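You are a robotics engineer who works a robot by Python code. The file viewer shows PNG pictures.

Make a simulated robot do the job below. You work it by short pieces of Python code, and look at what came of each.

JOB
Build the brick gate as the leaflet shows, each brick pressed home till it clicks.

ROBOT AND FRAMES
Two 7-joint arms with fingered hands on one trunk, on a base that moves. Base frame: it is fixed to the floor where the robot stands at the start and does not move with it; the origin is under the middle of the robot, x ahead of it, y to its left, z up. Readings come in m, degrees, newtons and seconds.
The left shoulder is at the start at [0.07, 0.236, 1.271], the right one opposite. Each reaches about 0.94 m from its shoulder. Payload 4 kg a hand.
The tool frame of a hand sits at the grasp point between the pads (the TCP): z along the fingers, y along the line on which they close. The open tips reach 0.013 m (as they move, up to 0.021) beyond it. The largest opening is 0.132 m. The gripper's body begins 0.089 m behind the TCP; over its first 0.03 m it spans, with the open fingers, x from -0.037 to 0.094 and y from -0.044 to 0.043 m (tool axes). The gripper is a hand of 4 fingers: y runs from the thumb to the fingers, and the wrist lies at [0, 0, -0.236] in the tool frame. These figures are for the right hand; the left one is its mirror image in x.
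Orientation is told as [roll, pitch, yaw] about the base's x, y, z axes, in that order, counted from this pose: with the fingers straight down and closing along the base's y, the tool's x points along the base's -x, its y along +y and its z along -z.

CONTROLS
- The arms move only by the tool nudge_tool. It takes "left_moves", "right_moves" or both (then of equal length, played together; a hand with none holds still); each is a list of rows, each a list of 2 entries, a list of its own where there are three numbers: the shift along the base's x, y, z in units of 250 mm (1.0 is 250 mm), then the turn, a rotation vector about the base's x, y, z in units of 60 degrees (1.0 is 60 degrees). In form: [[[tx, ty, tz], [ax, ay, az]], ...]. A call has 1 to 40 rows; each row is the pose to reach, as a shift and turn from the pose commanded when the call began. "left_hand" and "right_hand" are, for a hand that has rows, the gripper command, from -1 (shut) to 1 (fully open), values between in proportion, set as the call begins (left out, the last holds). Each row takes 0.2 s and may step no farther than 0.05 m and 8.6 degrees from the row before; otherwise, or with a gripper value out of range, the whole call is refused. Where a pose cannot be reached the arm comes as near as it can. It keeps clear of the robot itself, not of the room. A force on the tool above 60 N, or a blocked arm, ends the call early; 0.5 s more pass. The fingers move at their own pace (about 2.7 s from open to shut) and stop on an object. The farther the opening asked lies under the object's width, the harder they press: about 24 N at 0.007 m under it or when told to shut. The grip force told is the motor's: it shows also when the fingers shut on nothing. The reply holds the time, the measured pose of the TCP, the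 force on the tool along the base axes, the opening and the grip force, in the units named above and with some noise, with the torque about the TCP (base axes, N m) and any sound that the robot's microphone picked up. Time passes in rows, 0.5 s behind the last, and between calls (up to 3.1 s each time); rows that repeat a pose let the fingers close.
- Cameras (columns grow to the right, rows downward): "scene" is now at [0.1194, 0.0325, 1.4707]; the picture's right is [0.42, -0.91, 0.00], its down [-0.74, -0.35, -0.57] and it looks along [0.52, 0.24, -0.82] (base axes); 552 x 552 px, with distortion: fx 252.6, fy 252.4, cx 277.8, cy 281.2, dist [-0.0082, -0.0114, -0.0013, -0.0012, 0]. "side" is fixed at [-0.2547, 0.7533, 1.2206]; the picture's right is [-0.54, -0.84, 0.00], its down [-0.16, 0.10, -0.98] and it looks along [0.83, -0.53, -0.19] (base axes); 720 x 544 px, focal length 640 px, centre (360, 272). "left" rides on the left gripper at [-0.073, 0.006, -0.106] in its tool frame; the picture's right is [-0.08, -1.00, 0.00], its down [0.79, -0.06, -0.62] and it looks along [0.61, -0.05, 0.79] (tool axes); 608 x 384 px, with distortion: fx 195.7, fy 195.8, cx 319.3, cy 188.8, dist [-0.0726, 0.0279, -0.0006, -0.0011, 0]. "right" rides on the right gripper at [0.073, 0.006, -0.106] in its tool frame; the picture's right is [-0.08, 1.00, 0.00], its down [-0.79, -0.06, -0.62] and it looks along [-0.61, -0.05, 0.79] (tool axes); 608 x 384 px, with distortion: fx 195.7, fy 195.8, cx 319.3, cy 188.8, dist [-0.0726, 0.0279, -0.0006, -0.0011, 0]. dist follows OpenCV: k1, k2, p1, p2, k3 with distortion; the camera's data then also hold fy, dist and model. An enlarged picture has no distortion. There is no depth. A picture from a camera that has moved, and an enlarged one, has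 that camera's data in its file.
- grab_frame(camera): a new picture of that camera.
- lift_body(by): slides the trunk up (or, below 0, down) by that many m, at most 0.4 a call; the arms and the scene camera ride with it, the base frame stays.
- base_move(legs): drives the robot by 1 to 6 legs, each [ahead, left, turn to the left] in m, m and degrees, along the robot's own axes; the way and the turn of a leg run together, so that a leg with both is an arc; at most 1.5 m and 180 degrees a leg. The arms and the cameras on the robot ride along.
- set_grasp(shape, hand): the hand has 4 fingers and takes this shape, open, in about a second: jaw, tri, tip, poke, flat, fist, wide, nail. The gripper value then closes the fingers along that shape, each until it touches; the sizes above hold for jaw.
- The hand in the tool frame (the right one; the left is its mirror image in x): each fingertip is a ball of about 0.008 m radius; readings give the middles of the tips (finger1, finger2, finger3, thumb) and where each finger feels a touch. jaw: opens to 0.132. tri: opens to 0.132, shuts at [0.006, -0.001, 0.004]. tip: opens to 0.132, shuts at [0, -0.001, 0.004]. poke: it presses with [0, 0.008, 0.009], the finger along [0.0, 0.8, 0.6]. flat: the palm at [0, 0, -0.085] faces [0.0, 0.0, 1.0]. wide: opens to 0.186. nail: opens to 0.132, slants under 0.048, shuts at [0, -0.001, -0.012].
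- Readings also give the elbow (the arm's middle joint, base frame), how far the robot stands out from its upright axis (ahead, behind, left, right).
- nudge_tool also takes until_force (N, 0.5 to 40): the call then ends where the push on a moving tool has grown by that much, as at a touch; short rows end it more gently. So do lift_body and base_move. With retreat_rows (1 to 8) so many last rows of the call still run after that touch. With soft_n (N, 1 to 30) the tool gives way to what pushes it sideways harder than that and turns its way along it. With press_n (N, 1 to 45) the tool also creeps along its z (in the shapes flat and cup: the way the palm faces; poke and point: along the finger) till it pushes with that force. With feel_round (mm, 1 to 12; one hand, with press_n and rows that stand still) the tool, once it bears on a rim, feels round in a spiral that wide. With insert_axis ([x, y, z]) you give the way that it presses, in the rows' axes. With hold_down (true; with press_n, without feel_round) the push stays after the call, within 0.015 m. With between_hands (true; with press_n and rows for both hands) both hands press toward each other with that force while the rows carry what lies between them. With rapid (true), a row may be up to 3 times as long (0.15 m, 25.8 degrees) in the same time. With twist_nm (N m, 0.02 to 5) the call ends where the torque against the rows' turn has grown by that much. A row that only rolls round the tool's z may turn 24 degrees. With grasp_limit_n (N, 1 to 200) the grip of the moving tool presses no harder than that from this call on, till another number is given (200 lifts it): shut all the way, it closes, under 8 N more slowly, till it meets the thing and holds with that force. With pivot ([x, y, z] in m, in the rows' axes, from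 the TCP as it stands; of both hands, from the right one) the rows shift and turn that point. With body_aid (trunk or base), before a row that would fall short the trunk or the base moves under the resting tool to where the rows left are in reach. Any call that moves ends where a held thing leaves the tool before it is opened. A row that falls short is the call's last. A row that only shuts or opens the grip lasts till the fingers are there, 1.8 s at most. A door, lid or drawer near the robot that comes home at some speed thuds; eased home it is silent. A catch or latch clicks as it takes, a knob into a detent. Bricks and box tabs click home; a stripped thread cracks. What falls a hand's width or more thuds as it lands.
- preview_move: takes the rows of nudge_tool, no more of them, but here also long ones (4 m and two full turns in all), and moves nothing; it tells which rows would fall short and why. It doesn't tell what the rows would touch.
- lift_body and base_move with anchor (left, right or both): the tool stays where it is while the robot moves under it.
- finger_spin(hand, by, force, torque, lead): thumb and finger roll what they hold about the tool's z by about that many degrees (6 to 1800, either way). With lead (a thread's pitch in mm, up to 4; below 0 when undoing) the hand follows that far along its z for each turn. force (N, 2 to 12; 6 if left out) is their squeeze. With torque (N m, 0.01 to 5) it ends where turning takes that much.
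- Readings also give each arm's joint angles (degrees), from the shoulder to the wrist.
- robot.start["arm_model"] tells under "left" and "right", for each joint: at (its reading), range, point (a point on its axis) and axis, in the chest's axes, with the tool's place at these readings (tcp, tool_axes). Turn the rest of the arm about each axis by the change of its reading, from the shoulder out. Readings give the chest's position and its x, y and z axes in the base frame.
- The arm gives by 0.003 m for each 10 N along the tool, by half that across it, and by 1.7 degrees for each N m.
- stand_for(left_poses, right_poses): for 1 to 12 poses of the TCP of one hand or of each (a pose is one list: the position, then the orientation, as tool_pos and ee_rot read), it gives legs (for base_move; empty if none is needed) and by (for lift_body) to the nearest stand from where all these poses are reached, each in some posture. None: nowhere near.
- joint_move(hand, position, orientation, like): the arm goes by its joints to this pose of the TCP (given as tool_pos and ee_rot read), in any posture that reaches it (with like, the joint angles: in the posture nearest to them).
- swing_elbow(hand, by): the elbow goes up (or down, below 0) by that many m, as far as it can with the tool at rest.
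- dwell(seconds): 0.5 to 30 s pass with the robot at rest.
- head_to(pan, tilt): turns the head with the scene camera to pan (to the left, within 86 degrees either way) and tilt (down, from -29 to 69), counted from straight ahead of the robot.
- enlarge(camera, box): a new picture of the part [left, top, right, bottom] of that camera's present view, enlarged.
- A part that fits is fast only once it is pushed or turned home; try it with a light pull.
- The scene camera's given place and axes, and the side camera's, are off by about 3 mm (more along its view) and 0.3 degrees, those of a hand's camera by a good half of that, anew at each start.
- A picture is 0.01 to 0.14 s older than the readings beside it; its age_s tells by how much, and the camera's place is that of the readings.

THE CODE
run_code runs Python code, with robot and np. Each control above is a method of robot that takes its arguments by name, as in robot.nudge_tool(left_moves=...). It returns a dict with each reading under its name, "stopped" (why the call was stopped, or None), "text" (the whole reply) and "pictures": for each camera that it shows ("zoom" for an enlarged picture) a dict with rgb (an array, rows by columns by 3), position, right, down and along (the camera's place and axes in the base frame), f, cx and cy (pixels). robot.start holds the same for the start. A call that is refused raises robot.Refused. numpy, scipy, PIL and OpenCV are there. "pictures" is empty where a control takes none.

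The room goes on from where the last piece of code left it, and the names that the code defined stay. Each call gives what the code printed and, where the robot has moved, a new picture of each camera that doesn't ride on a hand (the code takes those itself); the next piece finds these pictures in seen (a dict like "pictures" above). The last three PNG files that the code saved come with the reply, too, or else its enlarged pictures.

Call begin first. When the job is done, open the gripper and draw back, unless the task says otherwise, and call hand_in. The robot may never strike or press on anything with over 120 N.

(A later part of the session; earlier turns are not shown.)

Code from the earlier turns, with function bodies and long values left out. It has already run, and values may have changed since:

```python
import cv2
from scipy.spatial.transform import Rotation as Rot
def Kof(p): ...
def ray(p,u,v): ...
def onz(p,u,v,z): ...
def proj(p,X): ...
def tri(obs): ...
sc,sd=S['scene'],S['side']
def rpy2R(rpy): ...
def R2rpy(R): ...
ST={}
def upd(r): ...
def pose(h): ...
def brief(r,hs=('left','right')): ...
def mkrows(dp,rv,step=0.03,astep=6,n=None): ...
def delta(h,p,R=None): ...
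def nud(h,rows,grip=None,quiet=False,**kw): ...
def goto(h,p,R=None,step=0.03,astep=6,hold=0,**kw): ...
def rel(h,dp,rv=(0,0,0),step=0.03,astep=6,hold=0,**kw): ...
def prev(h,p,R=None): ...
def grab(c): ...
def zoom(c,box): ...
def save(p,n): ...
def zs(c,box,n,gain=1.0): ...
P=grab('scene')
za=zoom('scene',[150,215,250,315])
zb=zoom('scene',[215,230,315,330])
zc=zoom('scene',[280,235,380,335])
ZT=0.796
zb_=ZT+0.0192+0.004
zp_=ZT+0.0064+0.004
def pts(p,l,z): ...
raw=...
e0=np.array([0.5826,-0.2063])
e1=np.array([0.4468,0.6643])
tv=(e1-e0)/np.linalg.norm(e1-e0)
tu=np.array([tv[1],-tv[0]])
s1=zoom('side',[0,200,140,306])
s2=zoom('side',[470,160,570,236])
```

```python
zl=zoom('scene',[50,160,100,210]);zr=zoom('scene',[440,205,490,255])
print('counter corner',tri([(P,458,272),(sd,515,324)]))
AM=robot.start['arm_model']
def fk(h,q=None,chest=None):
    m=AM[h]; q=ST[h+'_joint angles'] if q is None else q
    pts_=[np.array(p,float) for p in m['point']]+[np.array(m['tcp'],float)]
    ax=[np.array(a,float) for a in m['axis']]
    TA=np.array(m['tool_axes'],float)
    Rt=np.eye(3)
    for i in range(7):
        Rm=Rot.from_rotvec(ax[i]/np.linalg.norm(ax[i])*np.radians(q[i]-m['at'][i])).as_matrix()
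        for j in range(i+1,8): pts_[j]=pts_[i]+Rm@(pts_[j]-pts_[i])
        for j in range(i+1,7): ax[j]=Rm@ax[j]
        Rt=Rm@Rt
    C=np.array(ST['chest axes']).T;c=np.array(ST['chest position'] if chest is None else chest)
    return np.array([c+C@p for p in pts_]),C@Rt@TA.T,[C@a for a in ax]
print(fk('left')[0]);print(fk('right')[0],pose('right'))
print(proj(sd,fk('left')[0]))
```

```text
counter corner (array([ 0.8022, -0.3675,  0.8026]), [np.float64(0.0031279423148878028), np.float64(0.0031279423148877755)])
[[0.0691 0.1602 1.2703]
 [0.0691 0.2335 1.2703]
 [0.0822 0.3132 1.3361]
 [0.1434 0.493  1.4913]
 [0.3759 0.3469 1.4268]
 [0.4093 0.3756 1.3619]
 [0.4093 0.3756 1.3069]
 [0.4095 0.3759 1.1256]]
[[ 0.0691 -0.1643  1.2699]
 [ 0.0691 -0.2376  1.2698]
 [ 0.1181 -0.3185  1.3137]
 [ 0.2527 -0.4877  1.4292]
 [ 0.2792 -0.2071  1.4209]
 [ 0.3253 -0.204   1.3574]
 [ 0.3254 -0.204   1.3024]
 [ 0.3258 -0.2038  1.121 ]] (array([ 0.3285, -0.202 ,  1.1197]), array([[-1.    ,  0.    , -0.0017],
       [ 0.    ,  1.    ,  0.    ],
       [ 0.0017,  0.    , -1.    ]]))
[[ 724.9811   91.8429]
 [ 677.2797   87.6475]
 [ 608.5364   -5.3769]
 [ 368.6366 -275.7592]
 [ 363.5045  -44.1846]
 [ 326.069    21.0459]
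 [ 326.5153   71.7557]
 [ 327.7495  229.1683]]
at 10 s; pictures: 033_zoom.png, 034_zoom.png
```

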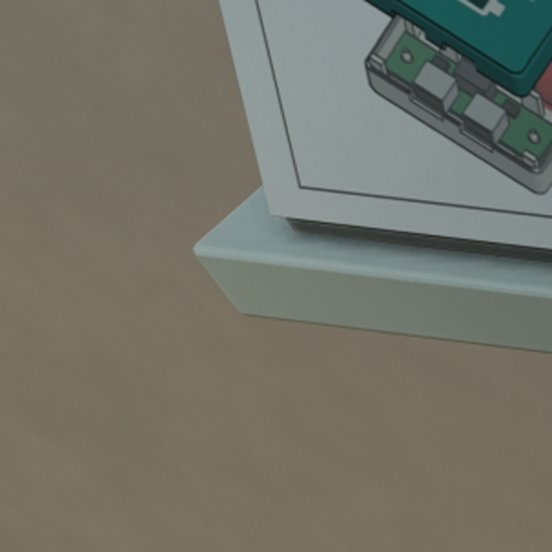

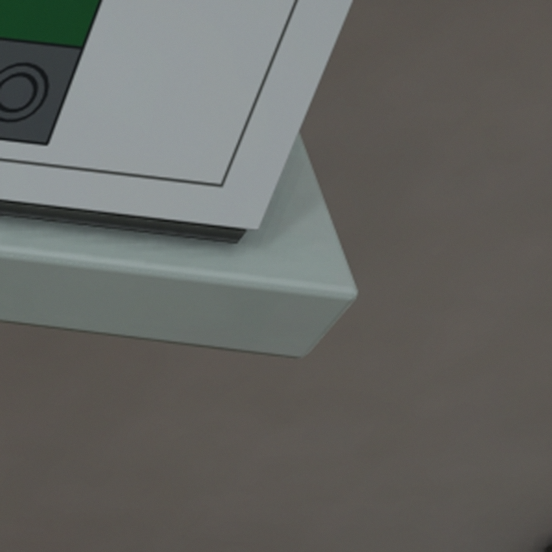

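```python
a=tri([(zl,194,249),(s1,316,218)]);b=tri([(zl,242,313),(s1,324,300)]);c=tri([(zr,357,294),(s2,582,263)]);d=tri([(zr,303,357),(s2,581,325)])
for x in(a,b,c,d):print(x)
e0=c[0][:2];e1=a[0][:2];tv=(e1-e0)/np.linalg.norm(e1-e0);tu=np.array([tv[1],-tv[0]]);HW=np.degrees(np.arctan2(tu[1],tu[0]));print(HW)
def uv(p): return np.array([(np.array(p)[:2]-e0)@tu,(np.array(p)[:2]-e0)@tv])
def xy(u,v,z): return np.r_[e0+u*tu+v*tv,z]
r=goto('left',[0.335,0.378,1.124])
r=upd(robot.lift_body(by=-0.15));brief(r)
```

```text
(array([0.4435, 0.6635, 1.1268]), [np.float64(0.0010868045968695339), np.float64(0.0010868045968698554)])
(array([0.4433, 0.6635, 1.1107]), [np.float64(0.0009331653568497719), np.float64(0.0009331653568500361)])
(array([ 0.5789, -0.2067,  1.1311]), [np.float64(0.0008437020262497707), np.float64(0.0008437020262498008)])
(array([ 0.5789, -0.2071,  1.1149]), [np.float64(0.0012370588317697584), np.float64(0.0012370588317698787)])
8.842093299322721
left pos [0.3318, 0.3792, 1.1255] rot [-0.1, 0.1, -0.1] F [-0.6, -0.3, -1.3] T [-0.05, -0.02, 0.0] w 0.1316 gf 0.0 elbow [0.0695, 0.5084, 1.4895]
t 12.1 stopped None ["left joints allow a turn about the tool's z of: [40.0, -300.0]"]
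left pos [0.3321, 0.3782, 0.9744] rot [-0.1, 0.1, -0.1] F [0.7, -0.3, -0.8] T [-0.04, -0.04, -0.02] w 0.1316 gf 0.0 elbow [0.0661, 0.506, 1.3401]
right pos [0.3288, -0.2029, 0.9714] rot [0.0, 0.0, 0.0] F [0.9, -0.7, 1.1] T [-0.02, 0.0, -0.01] w 0.132 gf 0.1 elbow [0.2552, -0.4866, 1.2784]
t 14.4 stopped None []
at 14 s; pictures: scene, side
```

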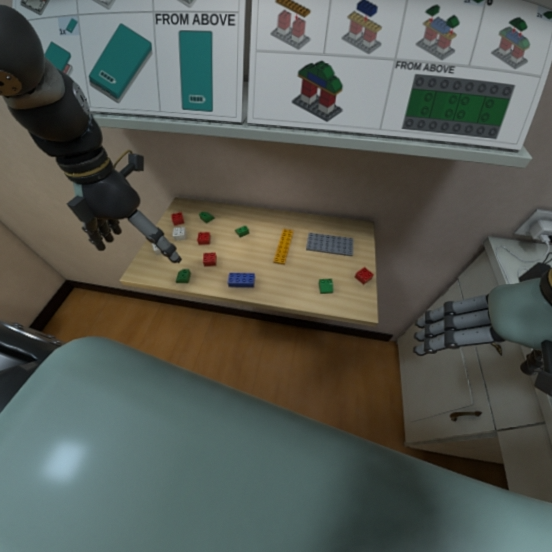

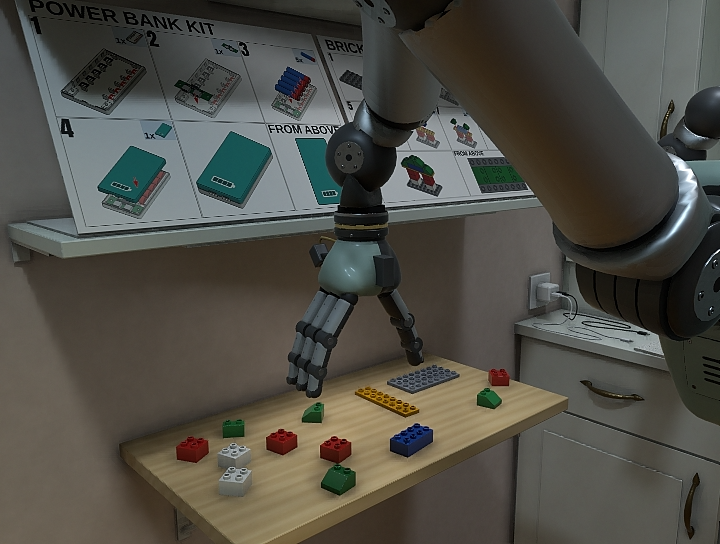

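```python
def still(h,n=3,**kw): return nud(h,[[[0,0,0],[0,0,0]]]*n,**kw)
def g4(w): return float(np.clip(2*w/0.132-1,-1,1))
def zat(c,X,half,P=None):
    P=P or grab(c); u,v=proj(P,X)[0]; H,W=P['rgb'].shape[:2]
    hw=half;hh=half*H/W
    u=np.clip(u,hw,W-hw);v=np.clip(v,hh,H-hh)
    return zoom(c,[u-hw,v-hh,u+hw,v+hh])
for s in('jaw','tri','tip'):
    r=upd(robot.set_grasp(shape=s,hand='left'))
    for w in(0.05,0.032):
        r=still('left',1,grip=g4(w),quiet=True); r=still('left',3,quiet=True)
        print(s,w,r['left_gripper_width'],r['left_fingertips'])
    z1=zat('side',pose('left')[0]+[0,0,0.04],90); p=grab('left')
    save(np.vstack([z1['rgb'],cv2.resize(p['rgb'],(720,455))]),s+'.png')
```

```text
jaw 0.05 0.0501 [[-0.0223, 0.0328, 0.0049], [0.0002, 0.0326, 0.0043], [0.0234, 0.0327, 0.0048], [0.0003, -0.0353, 0.0042]]
jaw 0.032 0.0314 [[-0.023, 0.0233, 0.0058], [0.0006, 0.0238, 0.0055], [0.0234, 0.024, 0.0056], [0.0001, -0.0264, 0.0038]]
tri 0.05 0.05 [[-0.0228, 0.0329, 0.0047], [0.0001, 0.0321, 0.0051], [0.0237, 0.0994, -0.0095], [0.0001, -0.0349, 0.0039]]
tri 0.032 0.0321 [[-0.0234, 0.0244, 0.0051], [-0.0003, 0.0242, 0.0047], [0.0237, 0.1027, -0.0124], [0.0004, -0.0259, 0.0029]]
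tip 0.05 0.0511 [[-0.0226, 0.1033, -0.0119], [0.0001, 0.0327, 0.0045], [0.023, 0.0992, -0.0096], [-0.0004, -0.0351, 0.0033]]
tip 0.032 0.0311 [[-0.0224, 0.0969, -0.0066], [0.0, 0.0233, 0.0047], [0.0228, 0.0984, -0.0094], [0.0, -0.0248, 0.0024]]
at 33 s; pictures: scene, side, jaw.png, tri.png, tip.png
```

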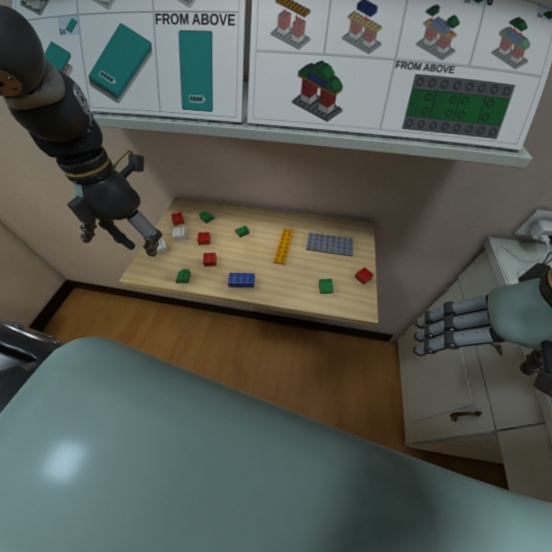

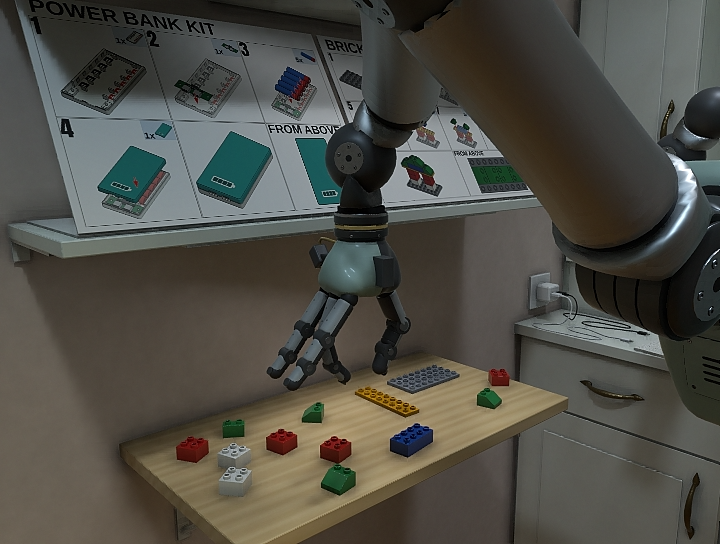

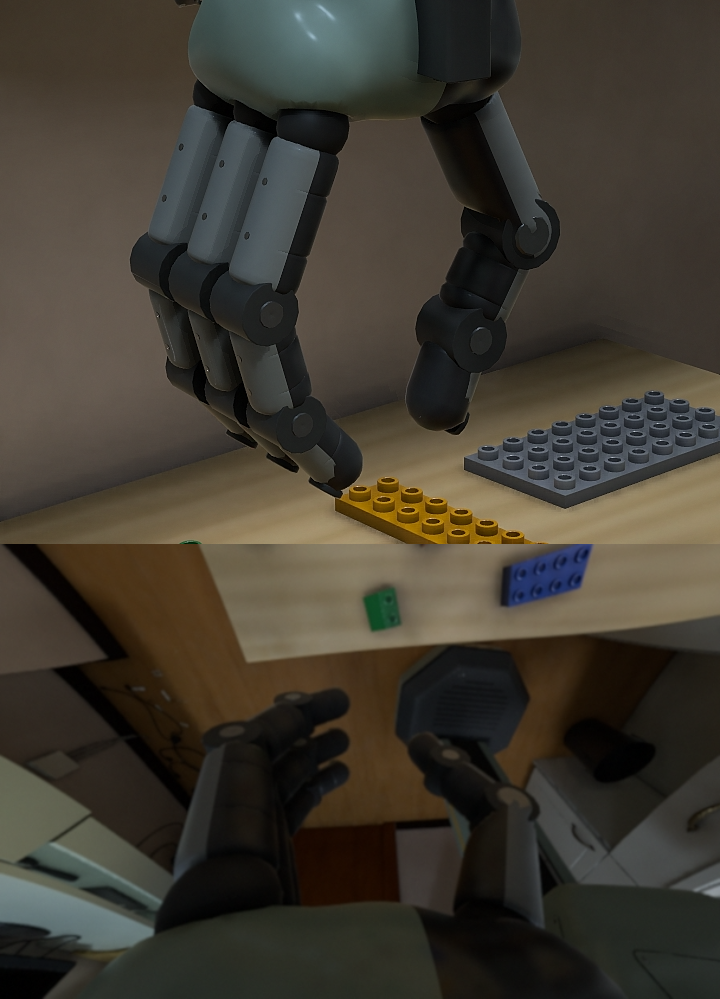

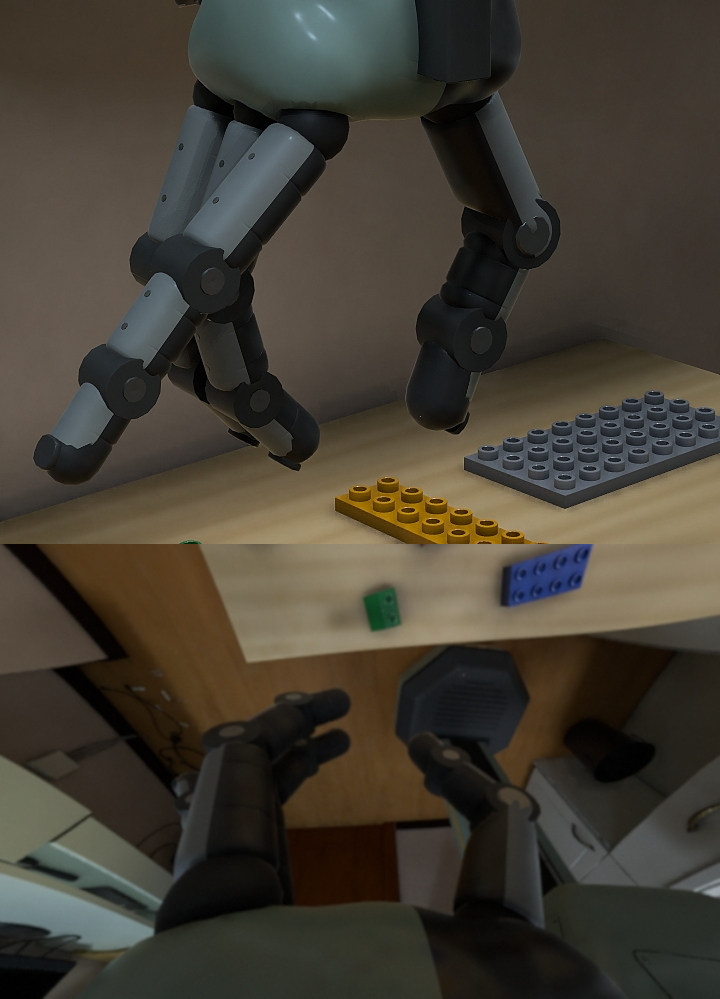

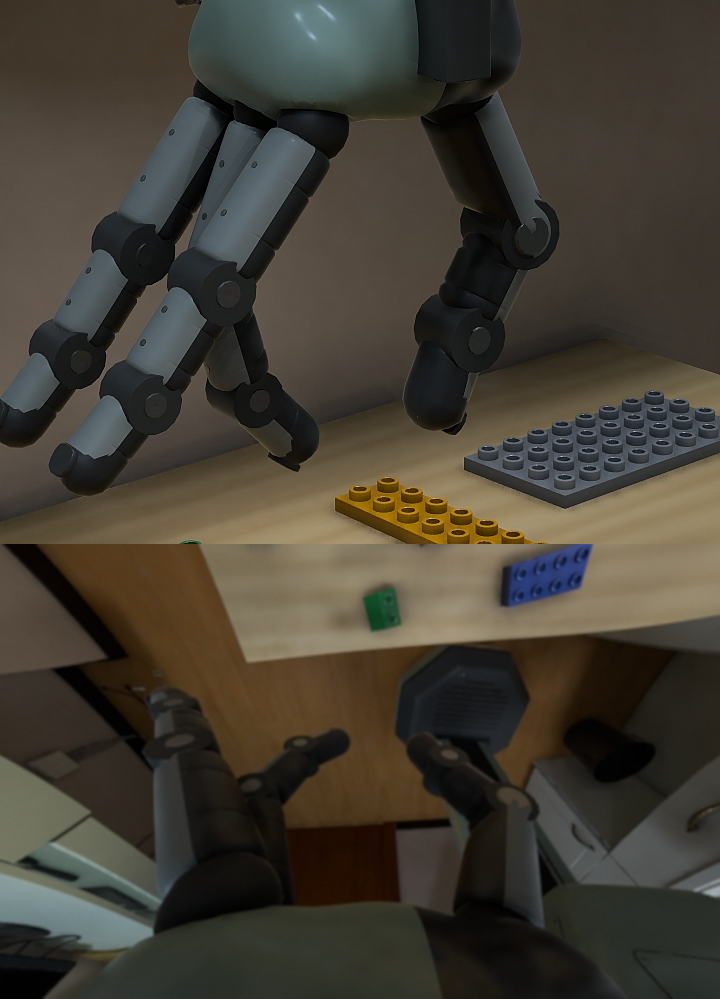

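```python
def shelf_dist(p):
    u,v=uv(p);z=p[2]
    d1=np.hypot(max(0,-u),max(0,1.108-z))   # shelf + all above it counted as solid
    return d1
def clear(h):
    J,Rt,ax=fk(h); p,R=pose(h); J=J+(p-J[7])
    segs={'upper':(J[1],J[3],0.06),'fore':(J[3],J[4],0.048),'w5':(J[4],J[5],0.045),'wrist':(J[5],J[6],0.043),'hand':(J[6],p+R@[0,0,-0.11],0.05)}
    out={k:round(min(shelf_dist(a+(b-a)*t) for t in np.linspace(0,1,12))-r,3) for k,(a,b,r) in segs.items()}
    sx=-1 if h=='left' else 1
    out['cam']=round(shelf_dist(p+R@[sx*0.075,0.006,-0.125])-0.03,3)
    return out
def wclear(h,p,R):
    if np.shape(R)==(3,):R=rpy2R(R)
    sx=-1 if h=='left' else 1;p=np.array(p)
    return round(min(shelf_dist(p+R@[0,0,-0.236])-0.045,shelf_dist(p+R@[0,0,-0.28])-0.03,shelf_dist(p+R@[sx*0.075,0.006,-0.125])-0.03),3)
tgt=[0.47,0.09,0.90]
print(wclear('left',tgt,[0,-30,10]))
prev('left',tgt,[0,-30,10])
r=goto('left',tgt,[0,-30,10],grip=g4(0.055));print(clear('left'),ST['left_joint angles'])
p=grab('left');save(p,'l.png')
z=zat('left',[0.484,0.031,0.81],60,p);save(z,'lz.png')
```

```text
0.056
left hand would fall short: row 9, 10, 11 (row 9: joint 2, 5 at its end (1 is at the shoulder); short by 0.005 m and 1.0 degrees; another posture of the arm reaches the last pose; with body_aid the robot looks for a place from which the rows are in reach)
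left fingertips at the last pose, as now bent (base frame): [[0.471, 0.188, 0.918], [0.47, 0.114, 0.896], [0.43, 0.183, 0.897], [0.477, 0.066, 0.898]]
left pos [0.4452, 0.1465, 0.9144] rot [0.1, -24.0, 8.3] F [0.1, 0.5, -0.3] T [0.02, -0.04, -0.01] w 0.054 gf 0.1 elbow [0.3369, 0.3976, 1.2731]
t 35.8 stopped None ['left hand out of reach, approached as far as the arm can: row 9 (row 9: joint 2, 5 at its end (1 is at the shoulder); short by 0.005 m and 1.0 degrees)', "left joints allow a turn about the tool's z of: [100.0, -240.0]"]
{'upper': np.float64(0.082), 'fore': np.float64(0.094), 'w5': np.float64(0.129), 'wrist': np.float64(0.111), 'hand': np.float64(0.1), 'cam': np.float64(0.047)} [-59.4, 146.9, 77.0, 139.3, -83.0, -2.4, -67.0]
at 36 s; pictures: scene, side, l.png, lz.png
```

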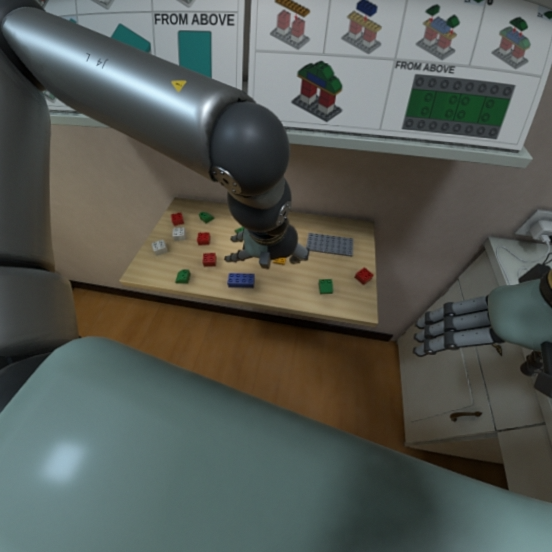

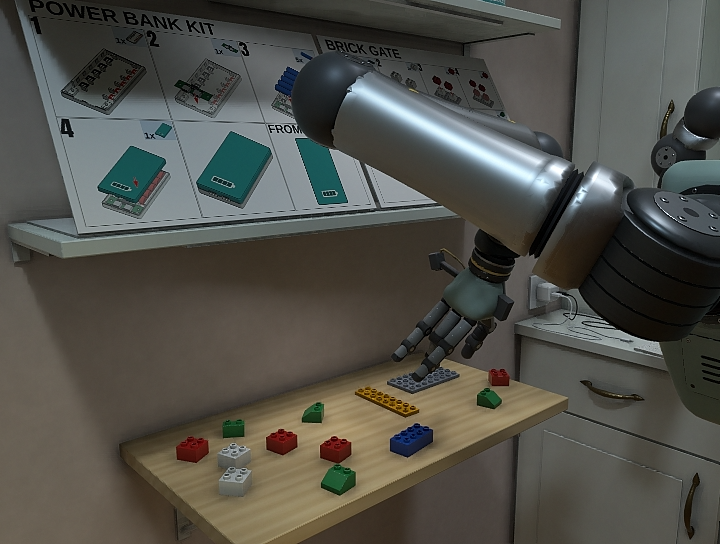

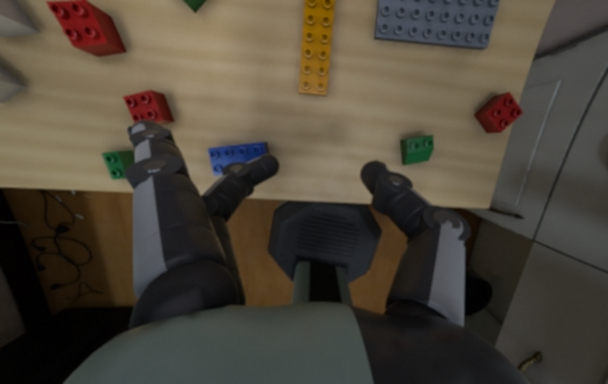

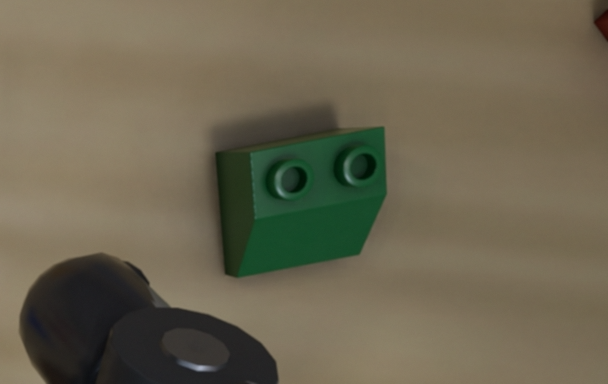

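```python
from scipy.optimize import least_squares
def rodr(a,t):
    K=np.array([[0,-a[2],a[1]],[a[2],0,-a[0]],[-a[1],a[0],0]]);return np.eye(3)+np.sin(t)*K+(1-np.cos(t))*K@K
MD={h:dict(P=np.array(AM[h]['point']+[AM[h]['tcp']]),A=np.array([np.array(a)/np.linalg.norm(a) for a in AM[h]['axis']]),at=np.array(AM[h]['at']),rg=np.array(AM[h]['range']),TA=np.array(AM[h]['tool_axes']).T) for h in('left','right')}
def fkc(h,q):
    m=MD[h];R=np.eye(3);t=np.zeros(3);J=[];A=[]
    for i in range(7):
        J.append(R@m['P'][i]+t);A.append(R@m['A'][i])
        Ri=rodr(m['A'][i],np.radians(q[i]-m['at'][i]));t=t+R@(m['P'][i]-Ri@m['P'][i]);R=R@Ri
    J.append(R@m['P'][7]+t)
    return np.array(J),R@m['TA'],np.array(A)
def ik(h,p,R,q0,chest,head=0,it=60,center=True):
    C=Rot.from_euler('z',head,degrees=True).as_matrix();p=C.T@(np.array(p)-chest);R=C.T@R
    m=MD[h];q=np.array(q0,float);mid=m['rg'].mean(1);half=(m['rg'][:,1]-m['rg'][:,0])/2
    for k in range(it):
        J,Rt,A=fkc(h,q)
        e=np.r_[p-J[7],0.25*Rot.from_matrix(R@Rt.T).as_rotvec()]
        Jc=np.vstack([np.cross(A,J[7]-J[:7]).T,0.25*A.T])
        Pi=Jc.T@np.linalg.inv(Jc@Jc.T+1e-4*np.eye(6))
        dq=Pi@e
        if center and k<it-8:
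            x=(q-mid)/half;g=-x**5;g[6]=0
            dq+=(np.eye(7)-np.linalg.pinv(Jc)@Jc)@g*0.3
        dq=np.degrees(dq);dq*=min(1,15/np.abs(dq).max())
        q=np.clip(q+dq,m['rg'][:,0],m['rg'][:,1])
    J,Rt,A=fkc(h,q)
    err=np.linalg.norm(np.r_[p-J[7],0.25*Rot.from_matrix(R@Rt.T).as_rotvec()])
    return q,err,np.minimum(q-m['rg'][:,0],m['rg'][:,1]-q),J@C.T+chest
site=xy(-0.085,0.31,0.82);print(site)
poses=[(site,[0,0,HW]),(site+[0,0,0.11],[0,0,HW]),(site+[0,0,0.1],[0,0,HW+90]),(site+[0,0,0.1],[0,0,HW-90]),([0.63,0.055,0.81],[0,-40,HW]),([0.57,0.507,0.81],[0,-45,40]),([0.6,0.43,0.81],[0,-50,-25]),([0.39,0.37,0.81],[0,0,-70]),([0.547,-0.05,0.81],[0,-25,-32])]
for ch,hd in[([0,0,1.27],0),([0,0,1.37],0),([0,0,1.45],0),([-0.1,0,1.37],0),([-0.1,-0.05,1.3],9)]:
    print(ch,hd)
    for p_,o in poses:
        q,e,mg,J=ik('left',p_,rpy2R(o),[20,60,-30,90,-50,0,-60],np.array(ch),hd)
        print('  ',q.round(0),'err %.3f'%e,'marg %.0f'%mg[:6].min(),'elbow',J[3].round(2),'cl %.3f'%min(shelf_dist(J[i]) for i in(3,4,5)))
```

```text
[0.4473 0.0866 0.82  ]
[0, 0, 1.27] 0
   [  88.   23. -113.  104.  -67.   -8.  -91.] err 0.000 marg 17 elbow [0.4  0.34 1.25] cl 0.075
   [ 106.   23. -115.  113.  -67.    6.  -83.] err 0.000 marg 17 elbow [0.39 0.34 1.35] cl 0.085
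   [ 104.   23. -115.  113.  -67.    5.    7.] err 0.000 marg 17 elbow [0.39 0.34 1.34] cl 0.085
   [  94.   26. -102.  111.  -79.   -0.  172.] err 0.051 marg 5 elbow [0.39 0.36 1.29] cl 0.084
   [  50.   21.  -73.   88.  -47.  -70. -146.] err 0.000 marg 37 elbow [0.33 0.33 1.06] cl 0.084
   [  34.   67.  -62.   98.  -28.  -57. -145.] err 0.000 marg 46 elbow [0.17 0.54 1.15] cl 0.104
   [  79.   71. -129.   87.    9.    5. -172.] err 0.062 marg 18 elbow [0.2  0.55 1.23] cl 0.127
   [ 68.  71. -93. 114. -71. -15. 150.] err 0.000 marg 13 elbow [0.2  0.55 1.22] cl 0.082
   [  65.   16.  -88.   90.  -60.  -38. -153.] err 0.000 marg 24 elbow [0.38 0.3  1.13] cl 0.062
[0, 0, 1.37] 0
   [  69.   22. -105.   90.  -67.  -19. -104.] err 0.000 marg 17 elbow [0.38 0.34 1.25] cl 0.060
   [  89.   23. -113.  105.  -67.   -6.  -90.] err 0.000 marg 17 elbow [0.4  0.34 1.36] cl 0.076
   [  87.   23. -113.  104.  -67.   -8.   -1.] err 0.000 marg 17 elbow [0.4  0.34 1.35] cl 0.074
   [   8.    1.  -26.  109.   10. -115.   25.] err 0.005 marg 0 elbow [0.14 0.23 1.03] cl 0.085
   [  46.   18.  -85.   75.  -17.  -62. -164.] err 0.000 marg 41 elbow [0.31 0.31 1.14] cl 0.104
   [  29.   58.  -68.   83.   -7.  -52. -159.] err 0.000 marg 61 elbow [0.18 0.51 1.19] cl 0.120
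   [  66.   56. -136.   68.   27.    6. -172.] err 0.015 marg 11 elbow [0.25 0.51 1.26] cl 0.129
   [ 42.  64. -75. 100. -64. -24. 138.] err 0.000 marg 20 elbow [0.19 0.53 1.25] cl 0.079
   [  53.   15.  -88.   78.  -43.  -40. -172.] err 0.000 marg 38 elbow [0.34 0.29 1.17] cl 0.070
[0, 0, 1.45] 0
   [  52.   20.  -92.   75.  -65.  -29. -122.] err 0.000 marg 19 elbow [0.33 0.32 1.25] cl 0.052
   [  75.   22. -108.   95.  -67.  -16.  -99.] err 0.000 marg 17 elbow [0.39 0.34 1.36] cl 0.064
   [  73.   22. -107.   93.  -67.  -17.  -11.] err 0.000 marg 17 elbow [0.38 0.34 1.35] cl 0.063
   [   3.   -2.  -20.  100.   -2. -103.   31.] err 0.000 marg 12 elbow [0.11 0.21 1.11] cl 0.085
   [  42.   11.  -89.   57.   -4.  -52. -172.] err 0.000 marg 34 elbow [0.3  0.27 1.19] cl 0.113
   [  27.   47.  -70.   66.    3.  -44. -165.] err 0.000 marg 64 elbow [0.19 0.47 1.23] cl 0.125
   [  46.   44. -123.   43.   31.   14. -172.] err 0.002 marg 24 elbow [0.25 0.46 1.26] cl 0.135
   [ -3.   4.  28.  87. -53. -84.  46.] err 0.000 marg 27 elbow [0.07 0.27 1.1 ] cl 0.116
   [  54.    8. -103.   63.  -30.  -30. -172.] err 0.000 marg 31 elbow [0.34 0.25 1.24] cl 0.078
[-0.1, 0, 1.37] 0
   [  70.   14. -101.   65.  -67.  -11. -121.] err 0.000 marg 17 elbow [0.29 0.29 1.25] cl 0.072
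   [  88.   17. -111.   82.  -68.    1. -106.] err 0.000 marg 16 elbow [0.31 0.31 1.35] cl 0.085
   [  86.   17. -111.   81.  -68.    0.  -17.] err 0.000 marg 16 elbow [0.31 0.31 1.34] cl 0.085
   [  21.   -5.  -18.   89.    5. -111.   22.] err 0.000 marg 4 elbow [0.12 0.19 1.06] cl 0.085
   [  51.    6.  -80.   47.  -17.  -47. -172.] err 0.000 marg 29 elbow [0.24 0.24 1.16] cl 0.114
   [  41.   45.  -70.   61.  -13.  -44. -161.] err 0.000 marg 59 elbow [0.15 0.46 1.18] cl 0.121
   [  58.   43. -121.   41.   18.   19. -172.] err 0.002 marg 26 elbow [0.19 0.45 1.22] cl 0.139
   [ 54.  52. -80.  80. -67. -17. 132.] err 0.000 marg 17 elbow [0.16 0.49 1.24] cl 0.086
   [  64.    4.  -99.   52.  -40.  -19. -172.] err 0.001 marg 27 elbow [0.28 0.23 1.21] cl 0.089
[-0.1, -0.05, 1.3] 9
   [  81.    9. -108.   69.  -68.   -1. -120.] err 0.000 marg 16 elbow [0.26 0.27 1.24] cl 0.084
   [  98.   11. -115.   81.  -68.   12. -110.] err 0.000 marg 16 elbow [0.26 0.28 1.34] cl 0.085
   [  97.   11. -114.   80.  -68.   10.  -20.] err 0.000 marg 16 elbow [0.26 0.28 1.33] cl 0.085
   [  28.   -9.  -19.   89.    3. -115.   19.] err 0.020 marg 0 elbow [0.12 0.16 1.01] cl 0.085
   [  56.    5.  -78.   54.  -27.  -49. -172.] err 0.000 marg 28 elbow [0.22 0.24 1.11] cl 0.114
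   [  51.   40.  -70.   59.  -22.  -43. -166.] err 0.000 marg 57 elbow [0.12 0.43 1.13] cl 0.125
   [  69.   37. -125.   38.   12.   27. -172.] err 0.001 marg 22 elbow [0.16 0.42 1.18] cl 0.144
   [  75.   46. -100.   78.  -68.   -5.  132.] err 0.000 marg 16 elbow [0.14 0.46 1.23] cl 0.094
   [  70.    2.  -97.   58.  -47.  -17. -172.] err 0.001 marg 25 elbow [0.26 0.22 1.18] cl 0.091
at 36 s; pictures: none, as the robot has not moved
```

```python
def safe(h,p,R=None,**kw):
    dp,rv=delta(h,p,R)
    t=robot.preview_move(**{h+'_moves':mkrows(dp,rv)})['text']
    if not t.startswith('every row is in reach'):
        print('NOT RUN:',t); raise RuntimeError('unreachable')
    p0,R0_=pose(h)
    cl=min(wclear(h,p0+dp*s,Rot.from_rotvec(rv*s,degrees=True).as_matrix()@R0_) for s in np.linspace(0,1,12))
    if cl<0.015: raise RuntimeError('shelf clearance %.3f'%cl)
    r=goto(h,p,R,**kw)
    if not kw.get('quiet'): print('  q',ST[h+'_joint angles'],'clear',min(clear(h).items(),key=lambda a:a[1]))
    if r['stopped'] and 'until_force' not in kw: raise RuntimeError(r['stopped'])
    return r
r=safe('left',[0.37,0.36,0.96],[0,-10,5])
r=upd(robot.base_move(legs=[[-0.07,0,0]]));brief(r);print(r['robot x, y, heading'])
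r=upd(robot.lift_body(by=0.21));brief(r)
r=safe('left',[0.36,0.36,0.98],[0,-25,9])
```

```text
NOT RUN: left hand would fall short: row 4, 5, 6 (row 4: joint 4, 5 at its end (1 is at the shoulder); short by 0.028 m and 2.0 degrees; another posture of the arm reaches the last pose; with body_aid the robot looks for a place from which the rows are in reach)
left fingertips at the last pose, as now bent (base frame): [[0.384, 0.457, 0.97], [0.368, 0.395, 0.956], [0.338, 0.456, 0.964], [0.373, 0.324, 0.957]]
Traceback (most recent call last):
  File "code15", line 14, in <module>
    r=safe('left',[0.37,0.36,0.96],[0,-10,5])
  File "code15", line 6, in safe
    print('NOT RUN:',t); raise RuntimeError('unreachable')
                         ^^^^^^^^^^^^^^^^^^^^^^^^^^^^^^^^^
RuntimeError: unreachable
at 36 s; pictures: scene, side
```

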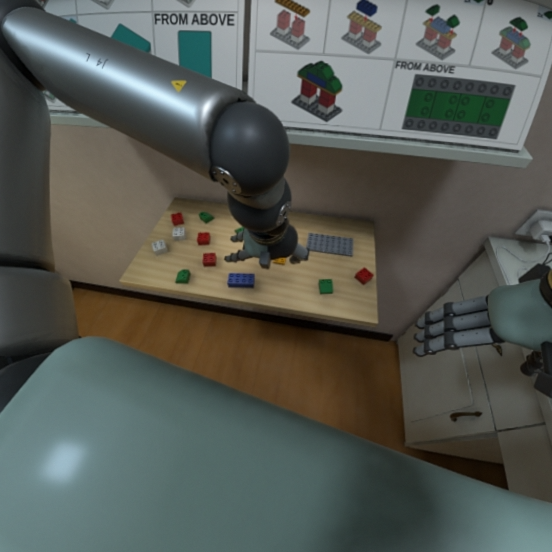

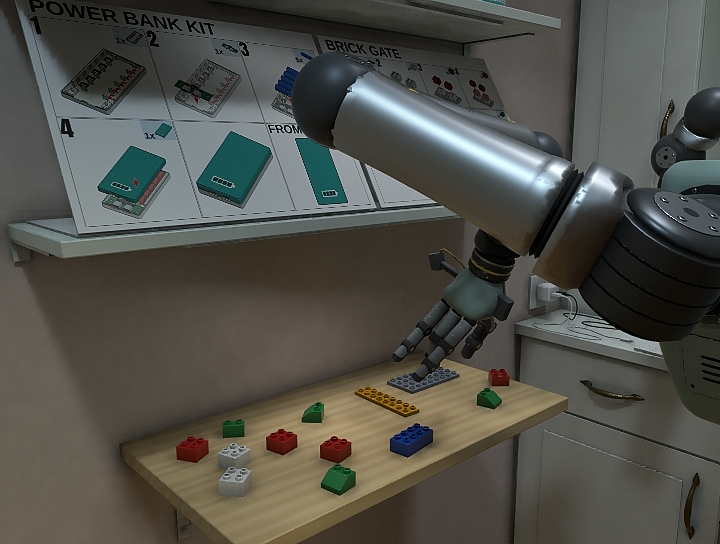

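```python
r=upd(robot.base_move(legs=[[-0.07,0,0]]));brief(r);print(r['robot x, y, heading'])
r=upd(robot.lift_body(by=0.21));brief(r);print(clear('left'),ST['chest position'])
prev('left',[0.36,0.36,0.98],[0,-25,9])
```

```text
left pos [0.3769, 0.147, 0.9146] rot [0.1, -23.9, 8.2] F [-0.1, -0.1, -0.4] T [-0.01, -0.02, 0.02] w 0.054 gf 0.1 elbow [0.2669, 0.3986, 1.2694]
right pos [0.2604, -0.2023, 0.9709] rot [0.0, 0.1, 0.0] F [0.0, 0.7, 0.1] T [-0.01, 0.0, 0.03] w 0.132 gf 0.1 elbow [0.1868, -0.4864, 1.2804]
t 37.5 stopped None []
[-0.0703, 0.0021, 0.2]
left pos [0.3756, 0.1466, 1.1255] rot [0.1, -24.1, 8.1] F [-0.3, -0.1, 0.9] T [0.02, 0.02, 0.01] w 0.054 gf 0.1 elbow [0.2686, 0.3996, 1.4799]
right pos [0.2604, -0.2032, 1.1791] rot [0.0, 0.1, 0.0] F [0.2, 0.3, 0.0] T [0.01, -0.03, 0.0] w 0.132 gf 0.1 elbow [0.1893, -0.4862, 1.49]
t 40.6 stopped None []
{'upper': np.float64(0.15), 'fore': np.float64(0.162), 'w5': np.float64(0.198), 'wrist': np.float64(0.178), 'hand': np.float64(0.141), 'cam': np.float64(0.099)} [-0.064, -0.001, 1.3302]
every row is in reach
left fingertips at the last pose, as now bent (base frame): [[0.364, 0.457, 0.994], [0.357, 0.395, 0.974], [0.321, 0.454, 0.977], [0.368, 0.324, 0.976]]
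at 41 s; pictures: scene, side
```

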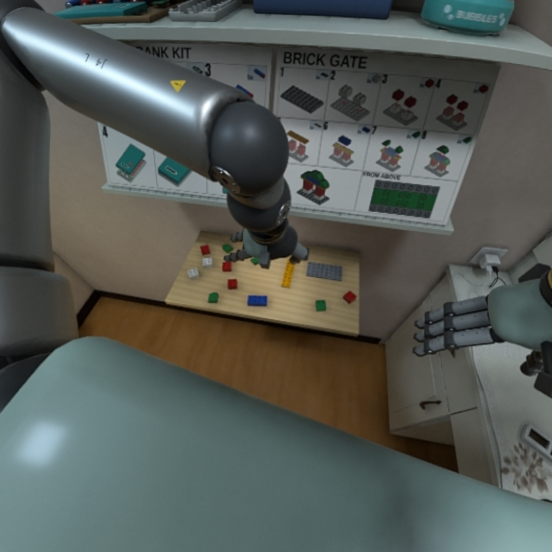

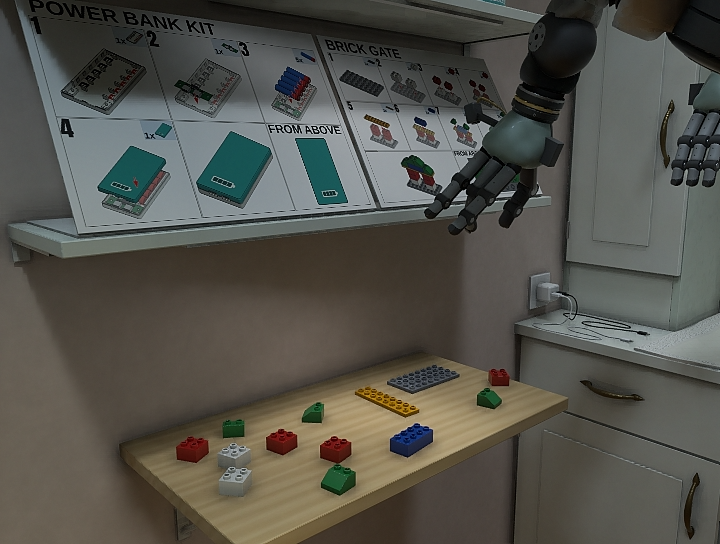

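```python
r=safe('left',[0.36,0.36,0.96],[0,-30,9])
r=upd(robot.swing_elbow(hand='left',by=-0.18));brief(r,('left',));print(ST['left_joint angles'],clear('left'))
```

```text
NOT RUN: left hand would fall short: row 4, 5, 6, 7 (row 4: joint 1, 4, 5 at its end (1 is at the shoulder); short by 0.018 m and 1.0 degrees; another posture of the arm reaches the last pose; with body_aid the robot looks for a place from which the rows are in reach)
left fingertips at the last pose, as now bent (base frame): [[0.362, 0.457, 0.976], [0.358, 0.395, 0.955], [0.321, 0.454, 0.955], [0.368, 0.324, 0.956]]
Traceback (most recent call last):
  File "code17", line 2, in <module>
    r=safe('left',[0.36,0.36,0.96],[0,-30,9])
  File "code15", line 6, in safe
    print('NOT RUN:',t); raise RuntimeError('unreachable')
                         ^^^^^^^^^^^^^^^^^^^^^^^^^^^^^^^^^
RuntimeError: unreachable
at 41 s; pictures: scene, side
```

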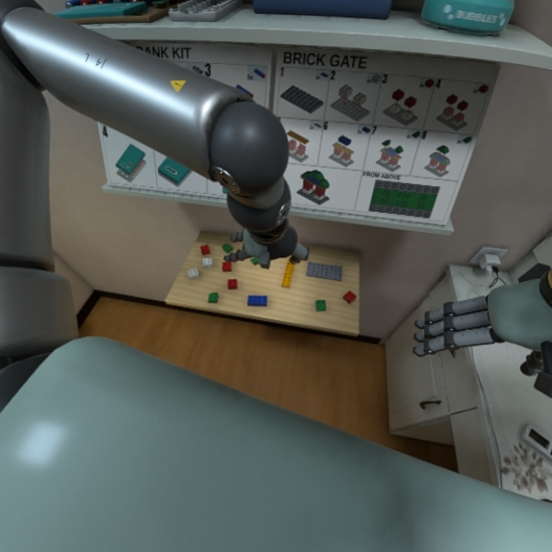

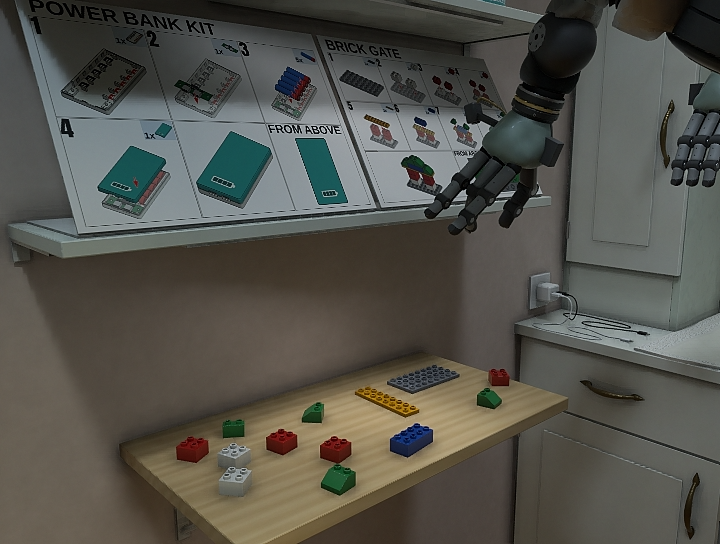

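```python
r=safe('left',[0.33,0.38,1.10],[0,-3,5])
r=safe('left',[0.33,0.42,0.97],[0,-3,5])
r=upd(robot.swing_elbow(hand='left',by=-0.15));brief(r,('left',));print(ST['left_joint angles'],clear('left'))
```

```text
left pos [0.3294, 0.3796, 1.1003] rot [0.1, -3.0, 4.9] F [-0.6, 0.0, -0.8] T [0.02, 0.0, -0.02] w 0.054 gf 0.0 elbow [0.0848, 0.5441, 1.4772]
t 42.9 stopped None ["left joints allow a turn about the tool's z of: [50.0, -290.0]"]
  q [-19.8, 116.3, 22.0, 129.7, -71.9, 16.1, -122.6] clear ('cam', np.float64(0.058))
left pos [0.331, 0.421, 0.9705] rot [0.1, -2.9, 5.3] F [0.5, -0.2, 0.0] T [-0.02, 0.03, 0.03] w 0.054 gf 0.0 elbow [0.1091, 0.5558, 1.4202]
t 44.4 stopped None ["left joints allow a turn about the tool's z of: [40.0, -300.0]"]
  q [-36.7, 111.9, 14.0, 122.0, -58.1, 0.1, -132.3] clear ('cam', np.float64(0.05))
left pos [0.331, 0.4215, 0.9704] rot [0.1, -2.9, 5.4] F [0.9, -0.4, 0.1] T [-0.01, -0.01, -0.01] w 0.054 gf 0.0 elbow [0.0855, 0.5718, 1.3548]
t 45.8 stopped None ['left hand out of reach, approached as far as the arm can: row 1']
[-59.5, 100.7, 46.3, 120.7, -73.4, -4.4, -135.7] {'upper': np.float64(0.304), 'fore': np.float64(0.113), 'w5': np.float64(0.116), 'wrist': np.float64(0.115), 'hand': np.float64(0.105), 'cam': np.float64(0.05)}
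at 46 s; pictures: scene, side
```

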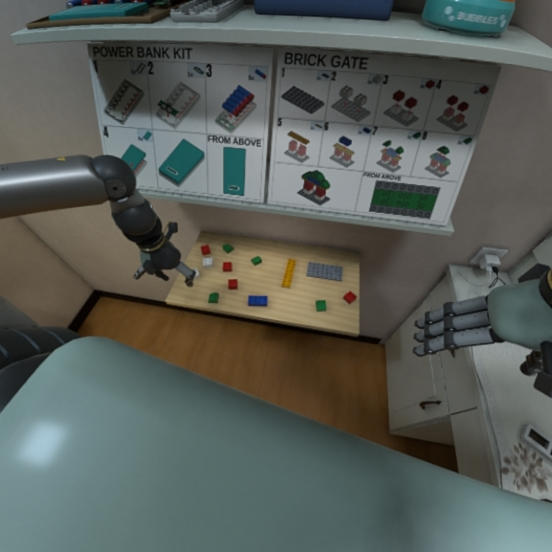

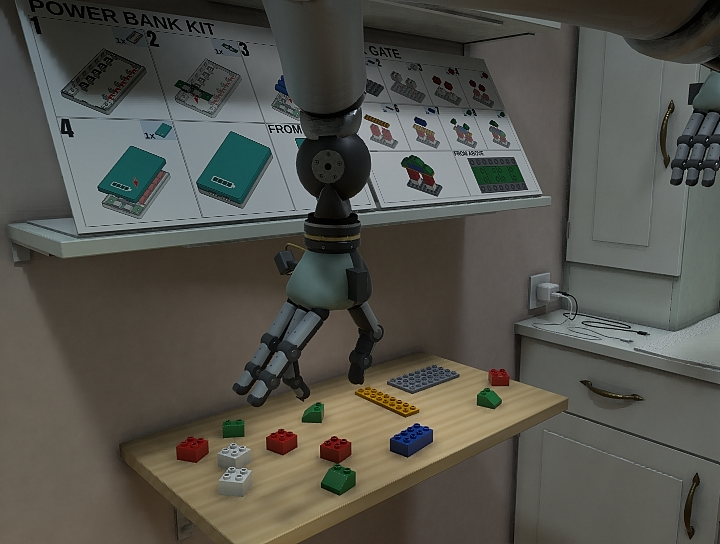

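```python
ch=np.array(ST['chest position'])
q0=np.array(ST['left_joint angles'])
for T,o in[([0.28,0.45,0.97],[0,-3,5]),([0.33,0.40,0.95],[0,-10,10])]:
    q,e,mg,J=ik('left',T,rpy2R(o),[60,70,-90,110,-60,0,-150],ch)
    print(q.round(0),e,J[3])
    for s in np.linspace(0,1,9):
        J,Rt,A=fkc('left',q0+(q-q0)*s);J=J+ch
        print('  ',J[7].round(3),J[3].round(2),wclear('left',J[7],Rt),R2rpy(Rt).round(0))
```

```text
[  47.   92.  -58.  125.  -78.   -7. -143.] 4.2197639770638097e-16 [0.0218 0.5826 1.3357]
   [0.329 0.421 0.973] [0.09 0.57 1.36] 0.052 [ 0. -3.  5.]
   [0.321 0.441 0.98 ] [0.07 0.57 1.37] 0.058 [ 2. -4.  6.]
   [0.312 0.456 0.984] [0.06 0.58 1.37] 0.065 [ 3. -4.  7.]
   [0.303 0.466 0.985] [0.05 0.58 1.37] 0.073 [ 3. -4.  8.]
   [0.294 0.471 0.984] [0.04 0.58 1.36] 0.08 [ 3. -4.  8.]
   [0.288 0.471 0.981] [0.03 0.58 1.36] 0.086 [ 2. -3.  8.]
   [0.283 0.466 0.977] [0.02 0.58 1.35] 0.091 [ 2. -3.  8.]
   [0.281 0.459 0.973] [0.02 0.58 1.34] 0.094 [ 1. -3.  7.]
   [0.28 0.45 0.97] [0.02 0.58 1.34] 0.096 [ 0. -3.  5.]
[  71.   83.  -85.  126.  -74.  -17. -130.] 2.6733300801690116e-16 [0.0707 0.5756 1.3116]
   [0.329 0.421 0.973] [0.09 0.57 1.36] 0.052 [ 0. -3.  5.]
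   [0.32  0.447 0.977] [0.07 0.58 1.36] 0.06 [ 2. -4.  9.]
   [0.311 0.461 0.976] [0.05 0.58 1.36] 0.07 [ 2. -5. 12.]
   [0.304 0.464 0.97 ] [0.04 0.58 1.35] 0.078 [ 2. -6. 14.]
   [0.302 0.457 0.962] [0.03 0.58 1.34] 0.083 [ 1. -7. 16.]
   [0.304 0.444 0.954] [0.03 0.58 1.32] 0.086 [-1. -7. 16.]
   [0.311 0.426 0.949] [0.04 0.58 1.31] 0.084 [-1. -8. 15.]
   [0.32  0.411 0.947] [0.05 0.58 1.31] 0.08 [-1. -9. 13.]
   [0.33 0.4  0.95] [0.07 0.58 1.31] 0.073 [  0. -10.  10.]
at 46 s; pictures: none, as the robot has not moved
```

```python
r=upd(robot.joint_move(hand='left',position=[0.33,0.40,0.95],orientation=[0,-10,10],like=[71,83,-85,126,-74,-17,-130]));brief(r,('left',));print(ST['left_joint angles'],clear('left'))
r=safe('left',[0.42,0.25,0.90],[0,-20,10])
r=safe('left',[0.47,0.07,0.89],[0,-25,20])
```

```text
left pos [0.3289, 0.4004, 0.9485] rot [-0.2, -10.0, 10.1] F [-0.7, 0.3, -0.2] T [0.01, 0.03, 0.0] w 0.054 gf 0.0 elbow [0.0692, 0.5783, 1.3099]
t 51.0 stopped None []
[64.4, 83.5, -77.5, 126.6, -74.6, -17.7, -129.6] {'upper': np.float64(0.323), 'fore': np.float64(0.142), 'w5': np.float64(0.145), 'wrist': np.float64(0.143), 'hand': np.float64(0.129), 'cam': np.float64(0.074)}
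left pos [0.4206, 0.2491, 0.9027] rot [0.4, -19.7, 9.9] F [-0.3, 0.4, 0.5] T [0.03, 0.04, 0.0] w 0.054 gf 0.0 elbow [0.2226, 0.4936, 1.2503]
t 52.9 stopped None ["left joints allow a turn about the tool's z of: [60.0, -280.0]"]
  q [70.0, 53.0, -89.6, 118.8, -75.6, -37.2, -108.6] clear ('cam', np.float64(0.055))
left pos [0.4695, 0.0692, 0.889] rot [-0.2, -25.4, 20.1] F [0.4, -0.3, 0.1] T [0.03, 0.01, 0.01] w 0.054 gf 0.1 elbow [0.3466, 0.2791, 1.3072]
t 55.5 stopped None ["left joints allow a turn about the tool's z of: [110.0, -250.0]"]
  q [88.0, 11.6, -115.5, 99.1, -72.6, -30.3, -70.8] clear ('cam', np.float64(0.061))
at 56 s; pictures: scene, side
```

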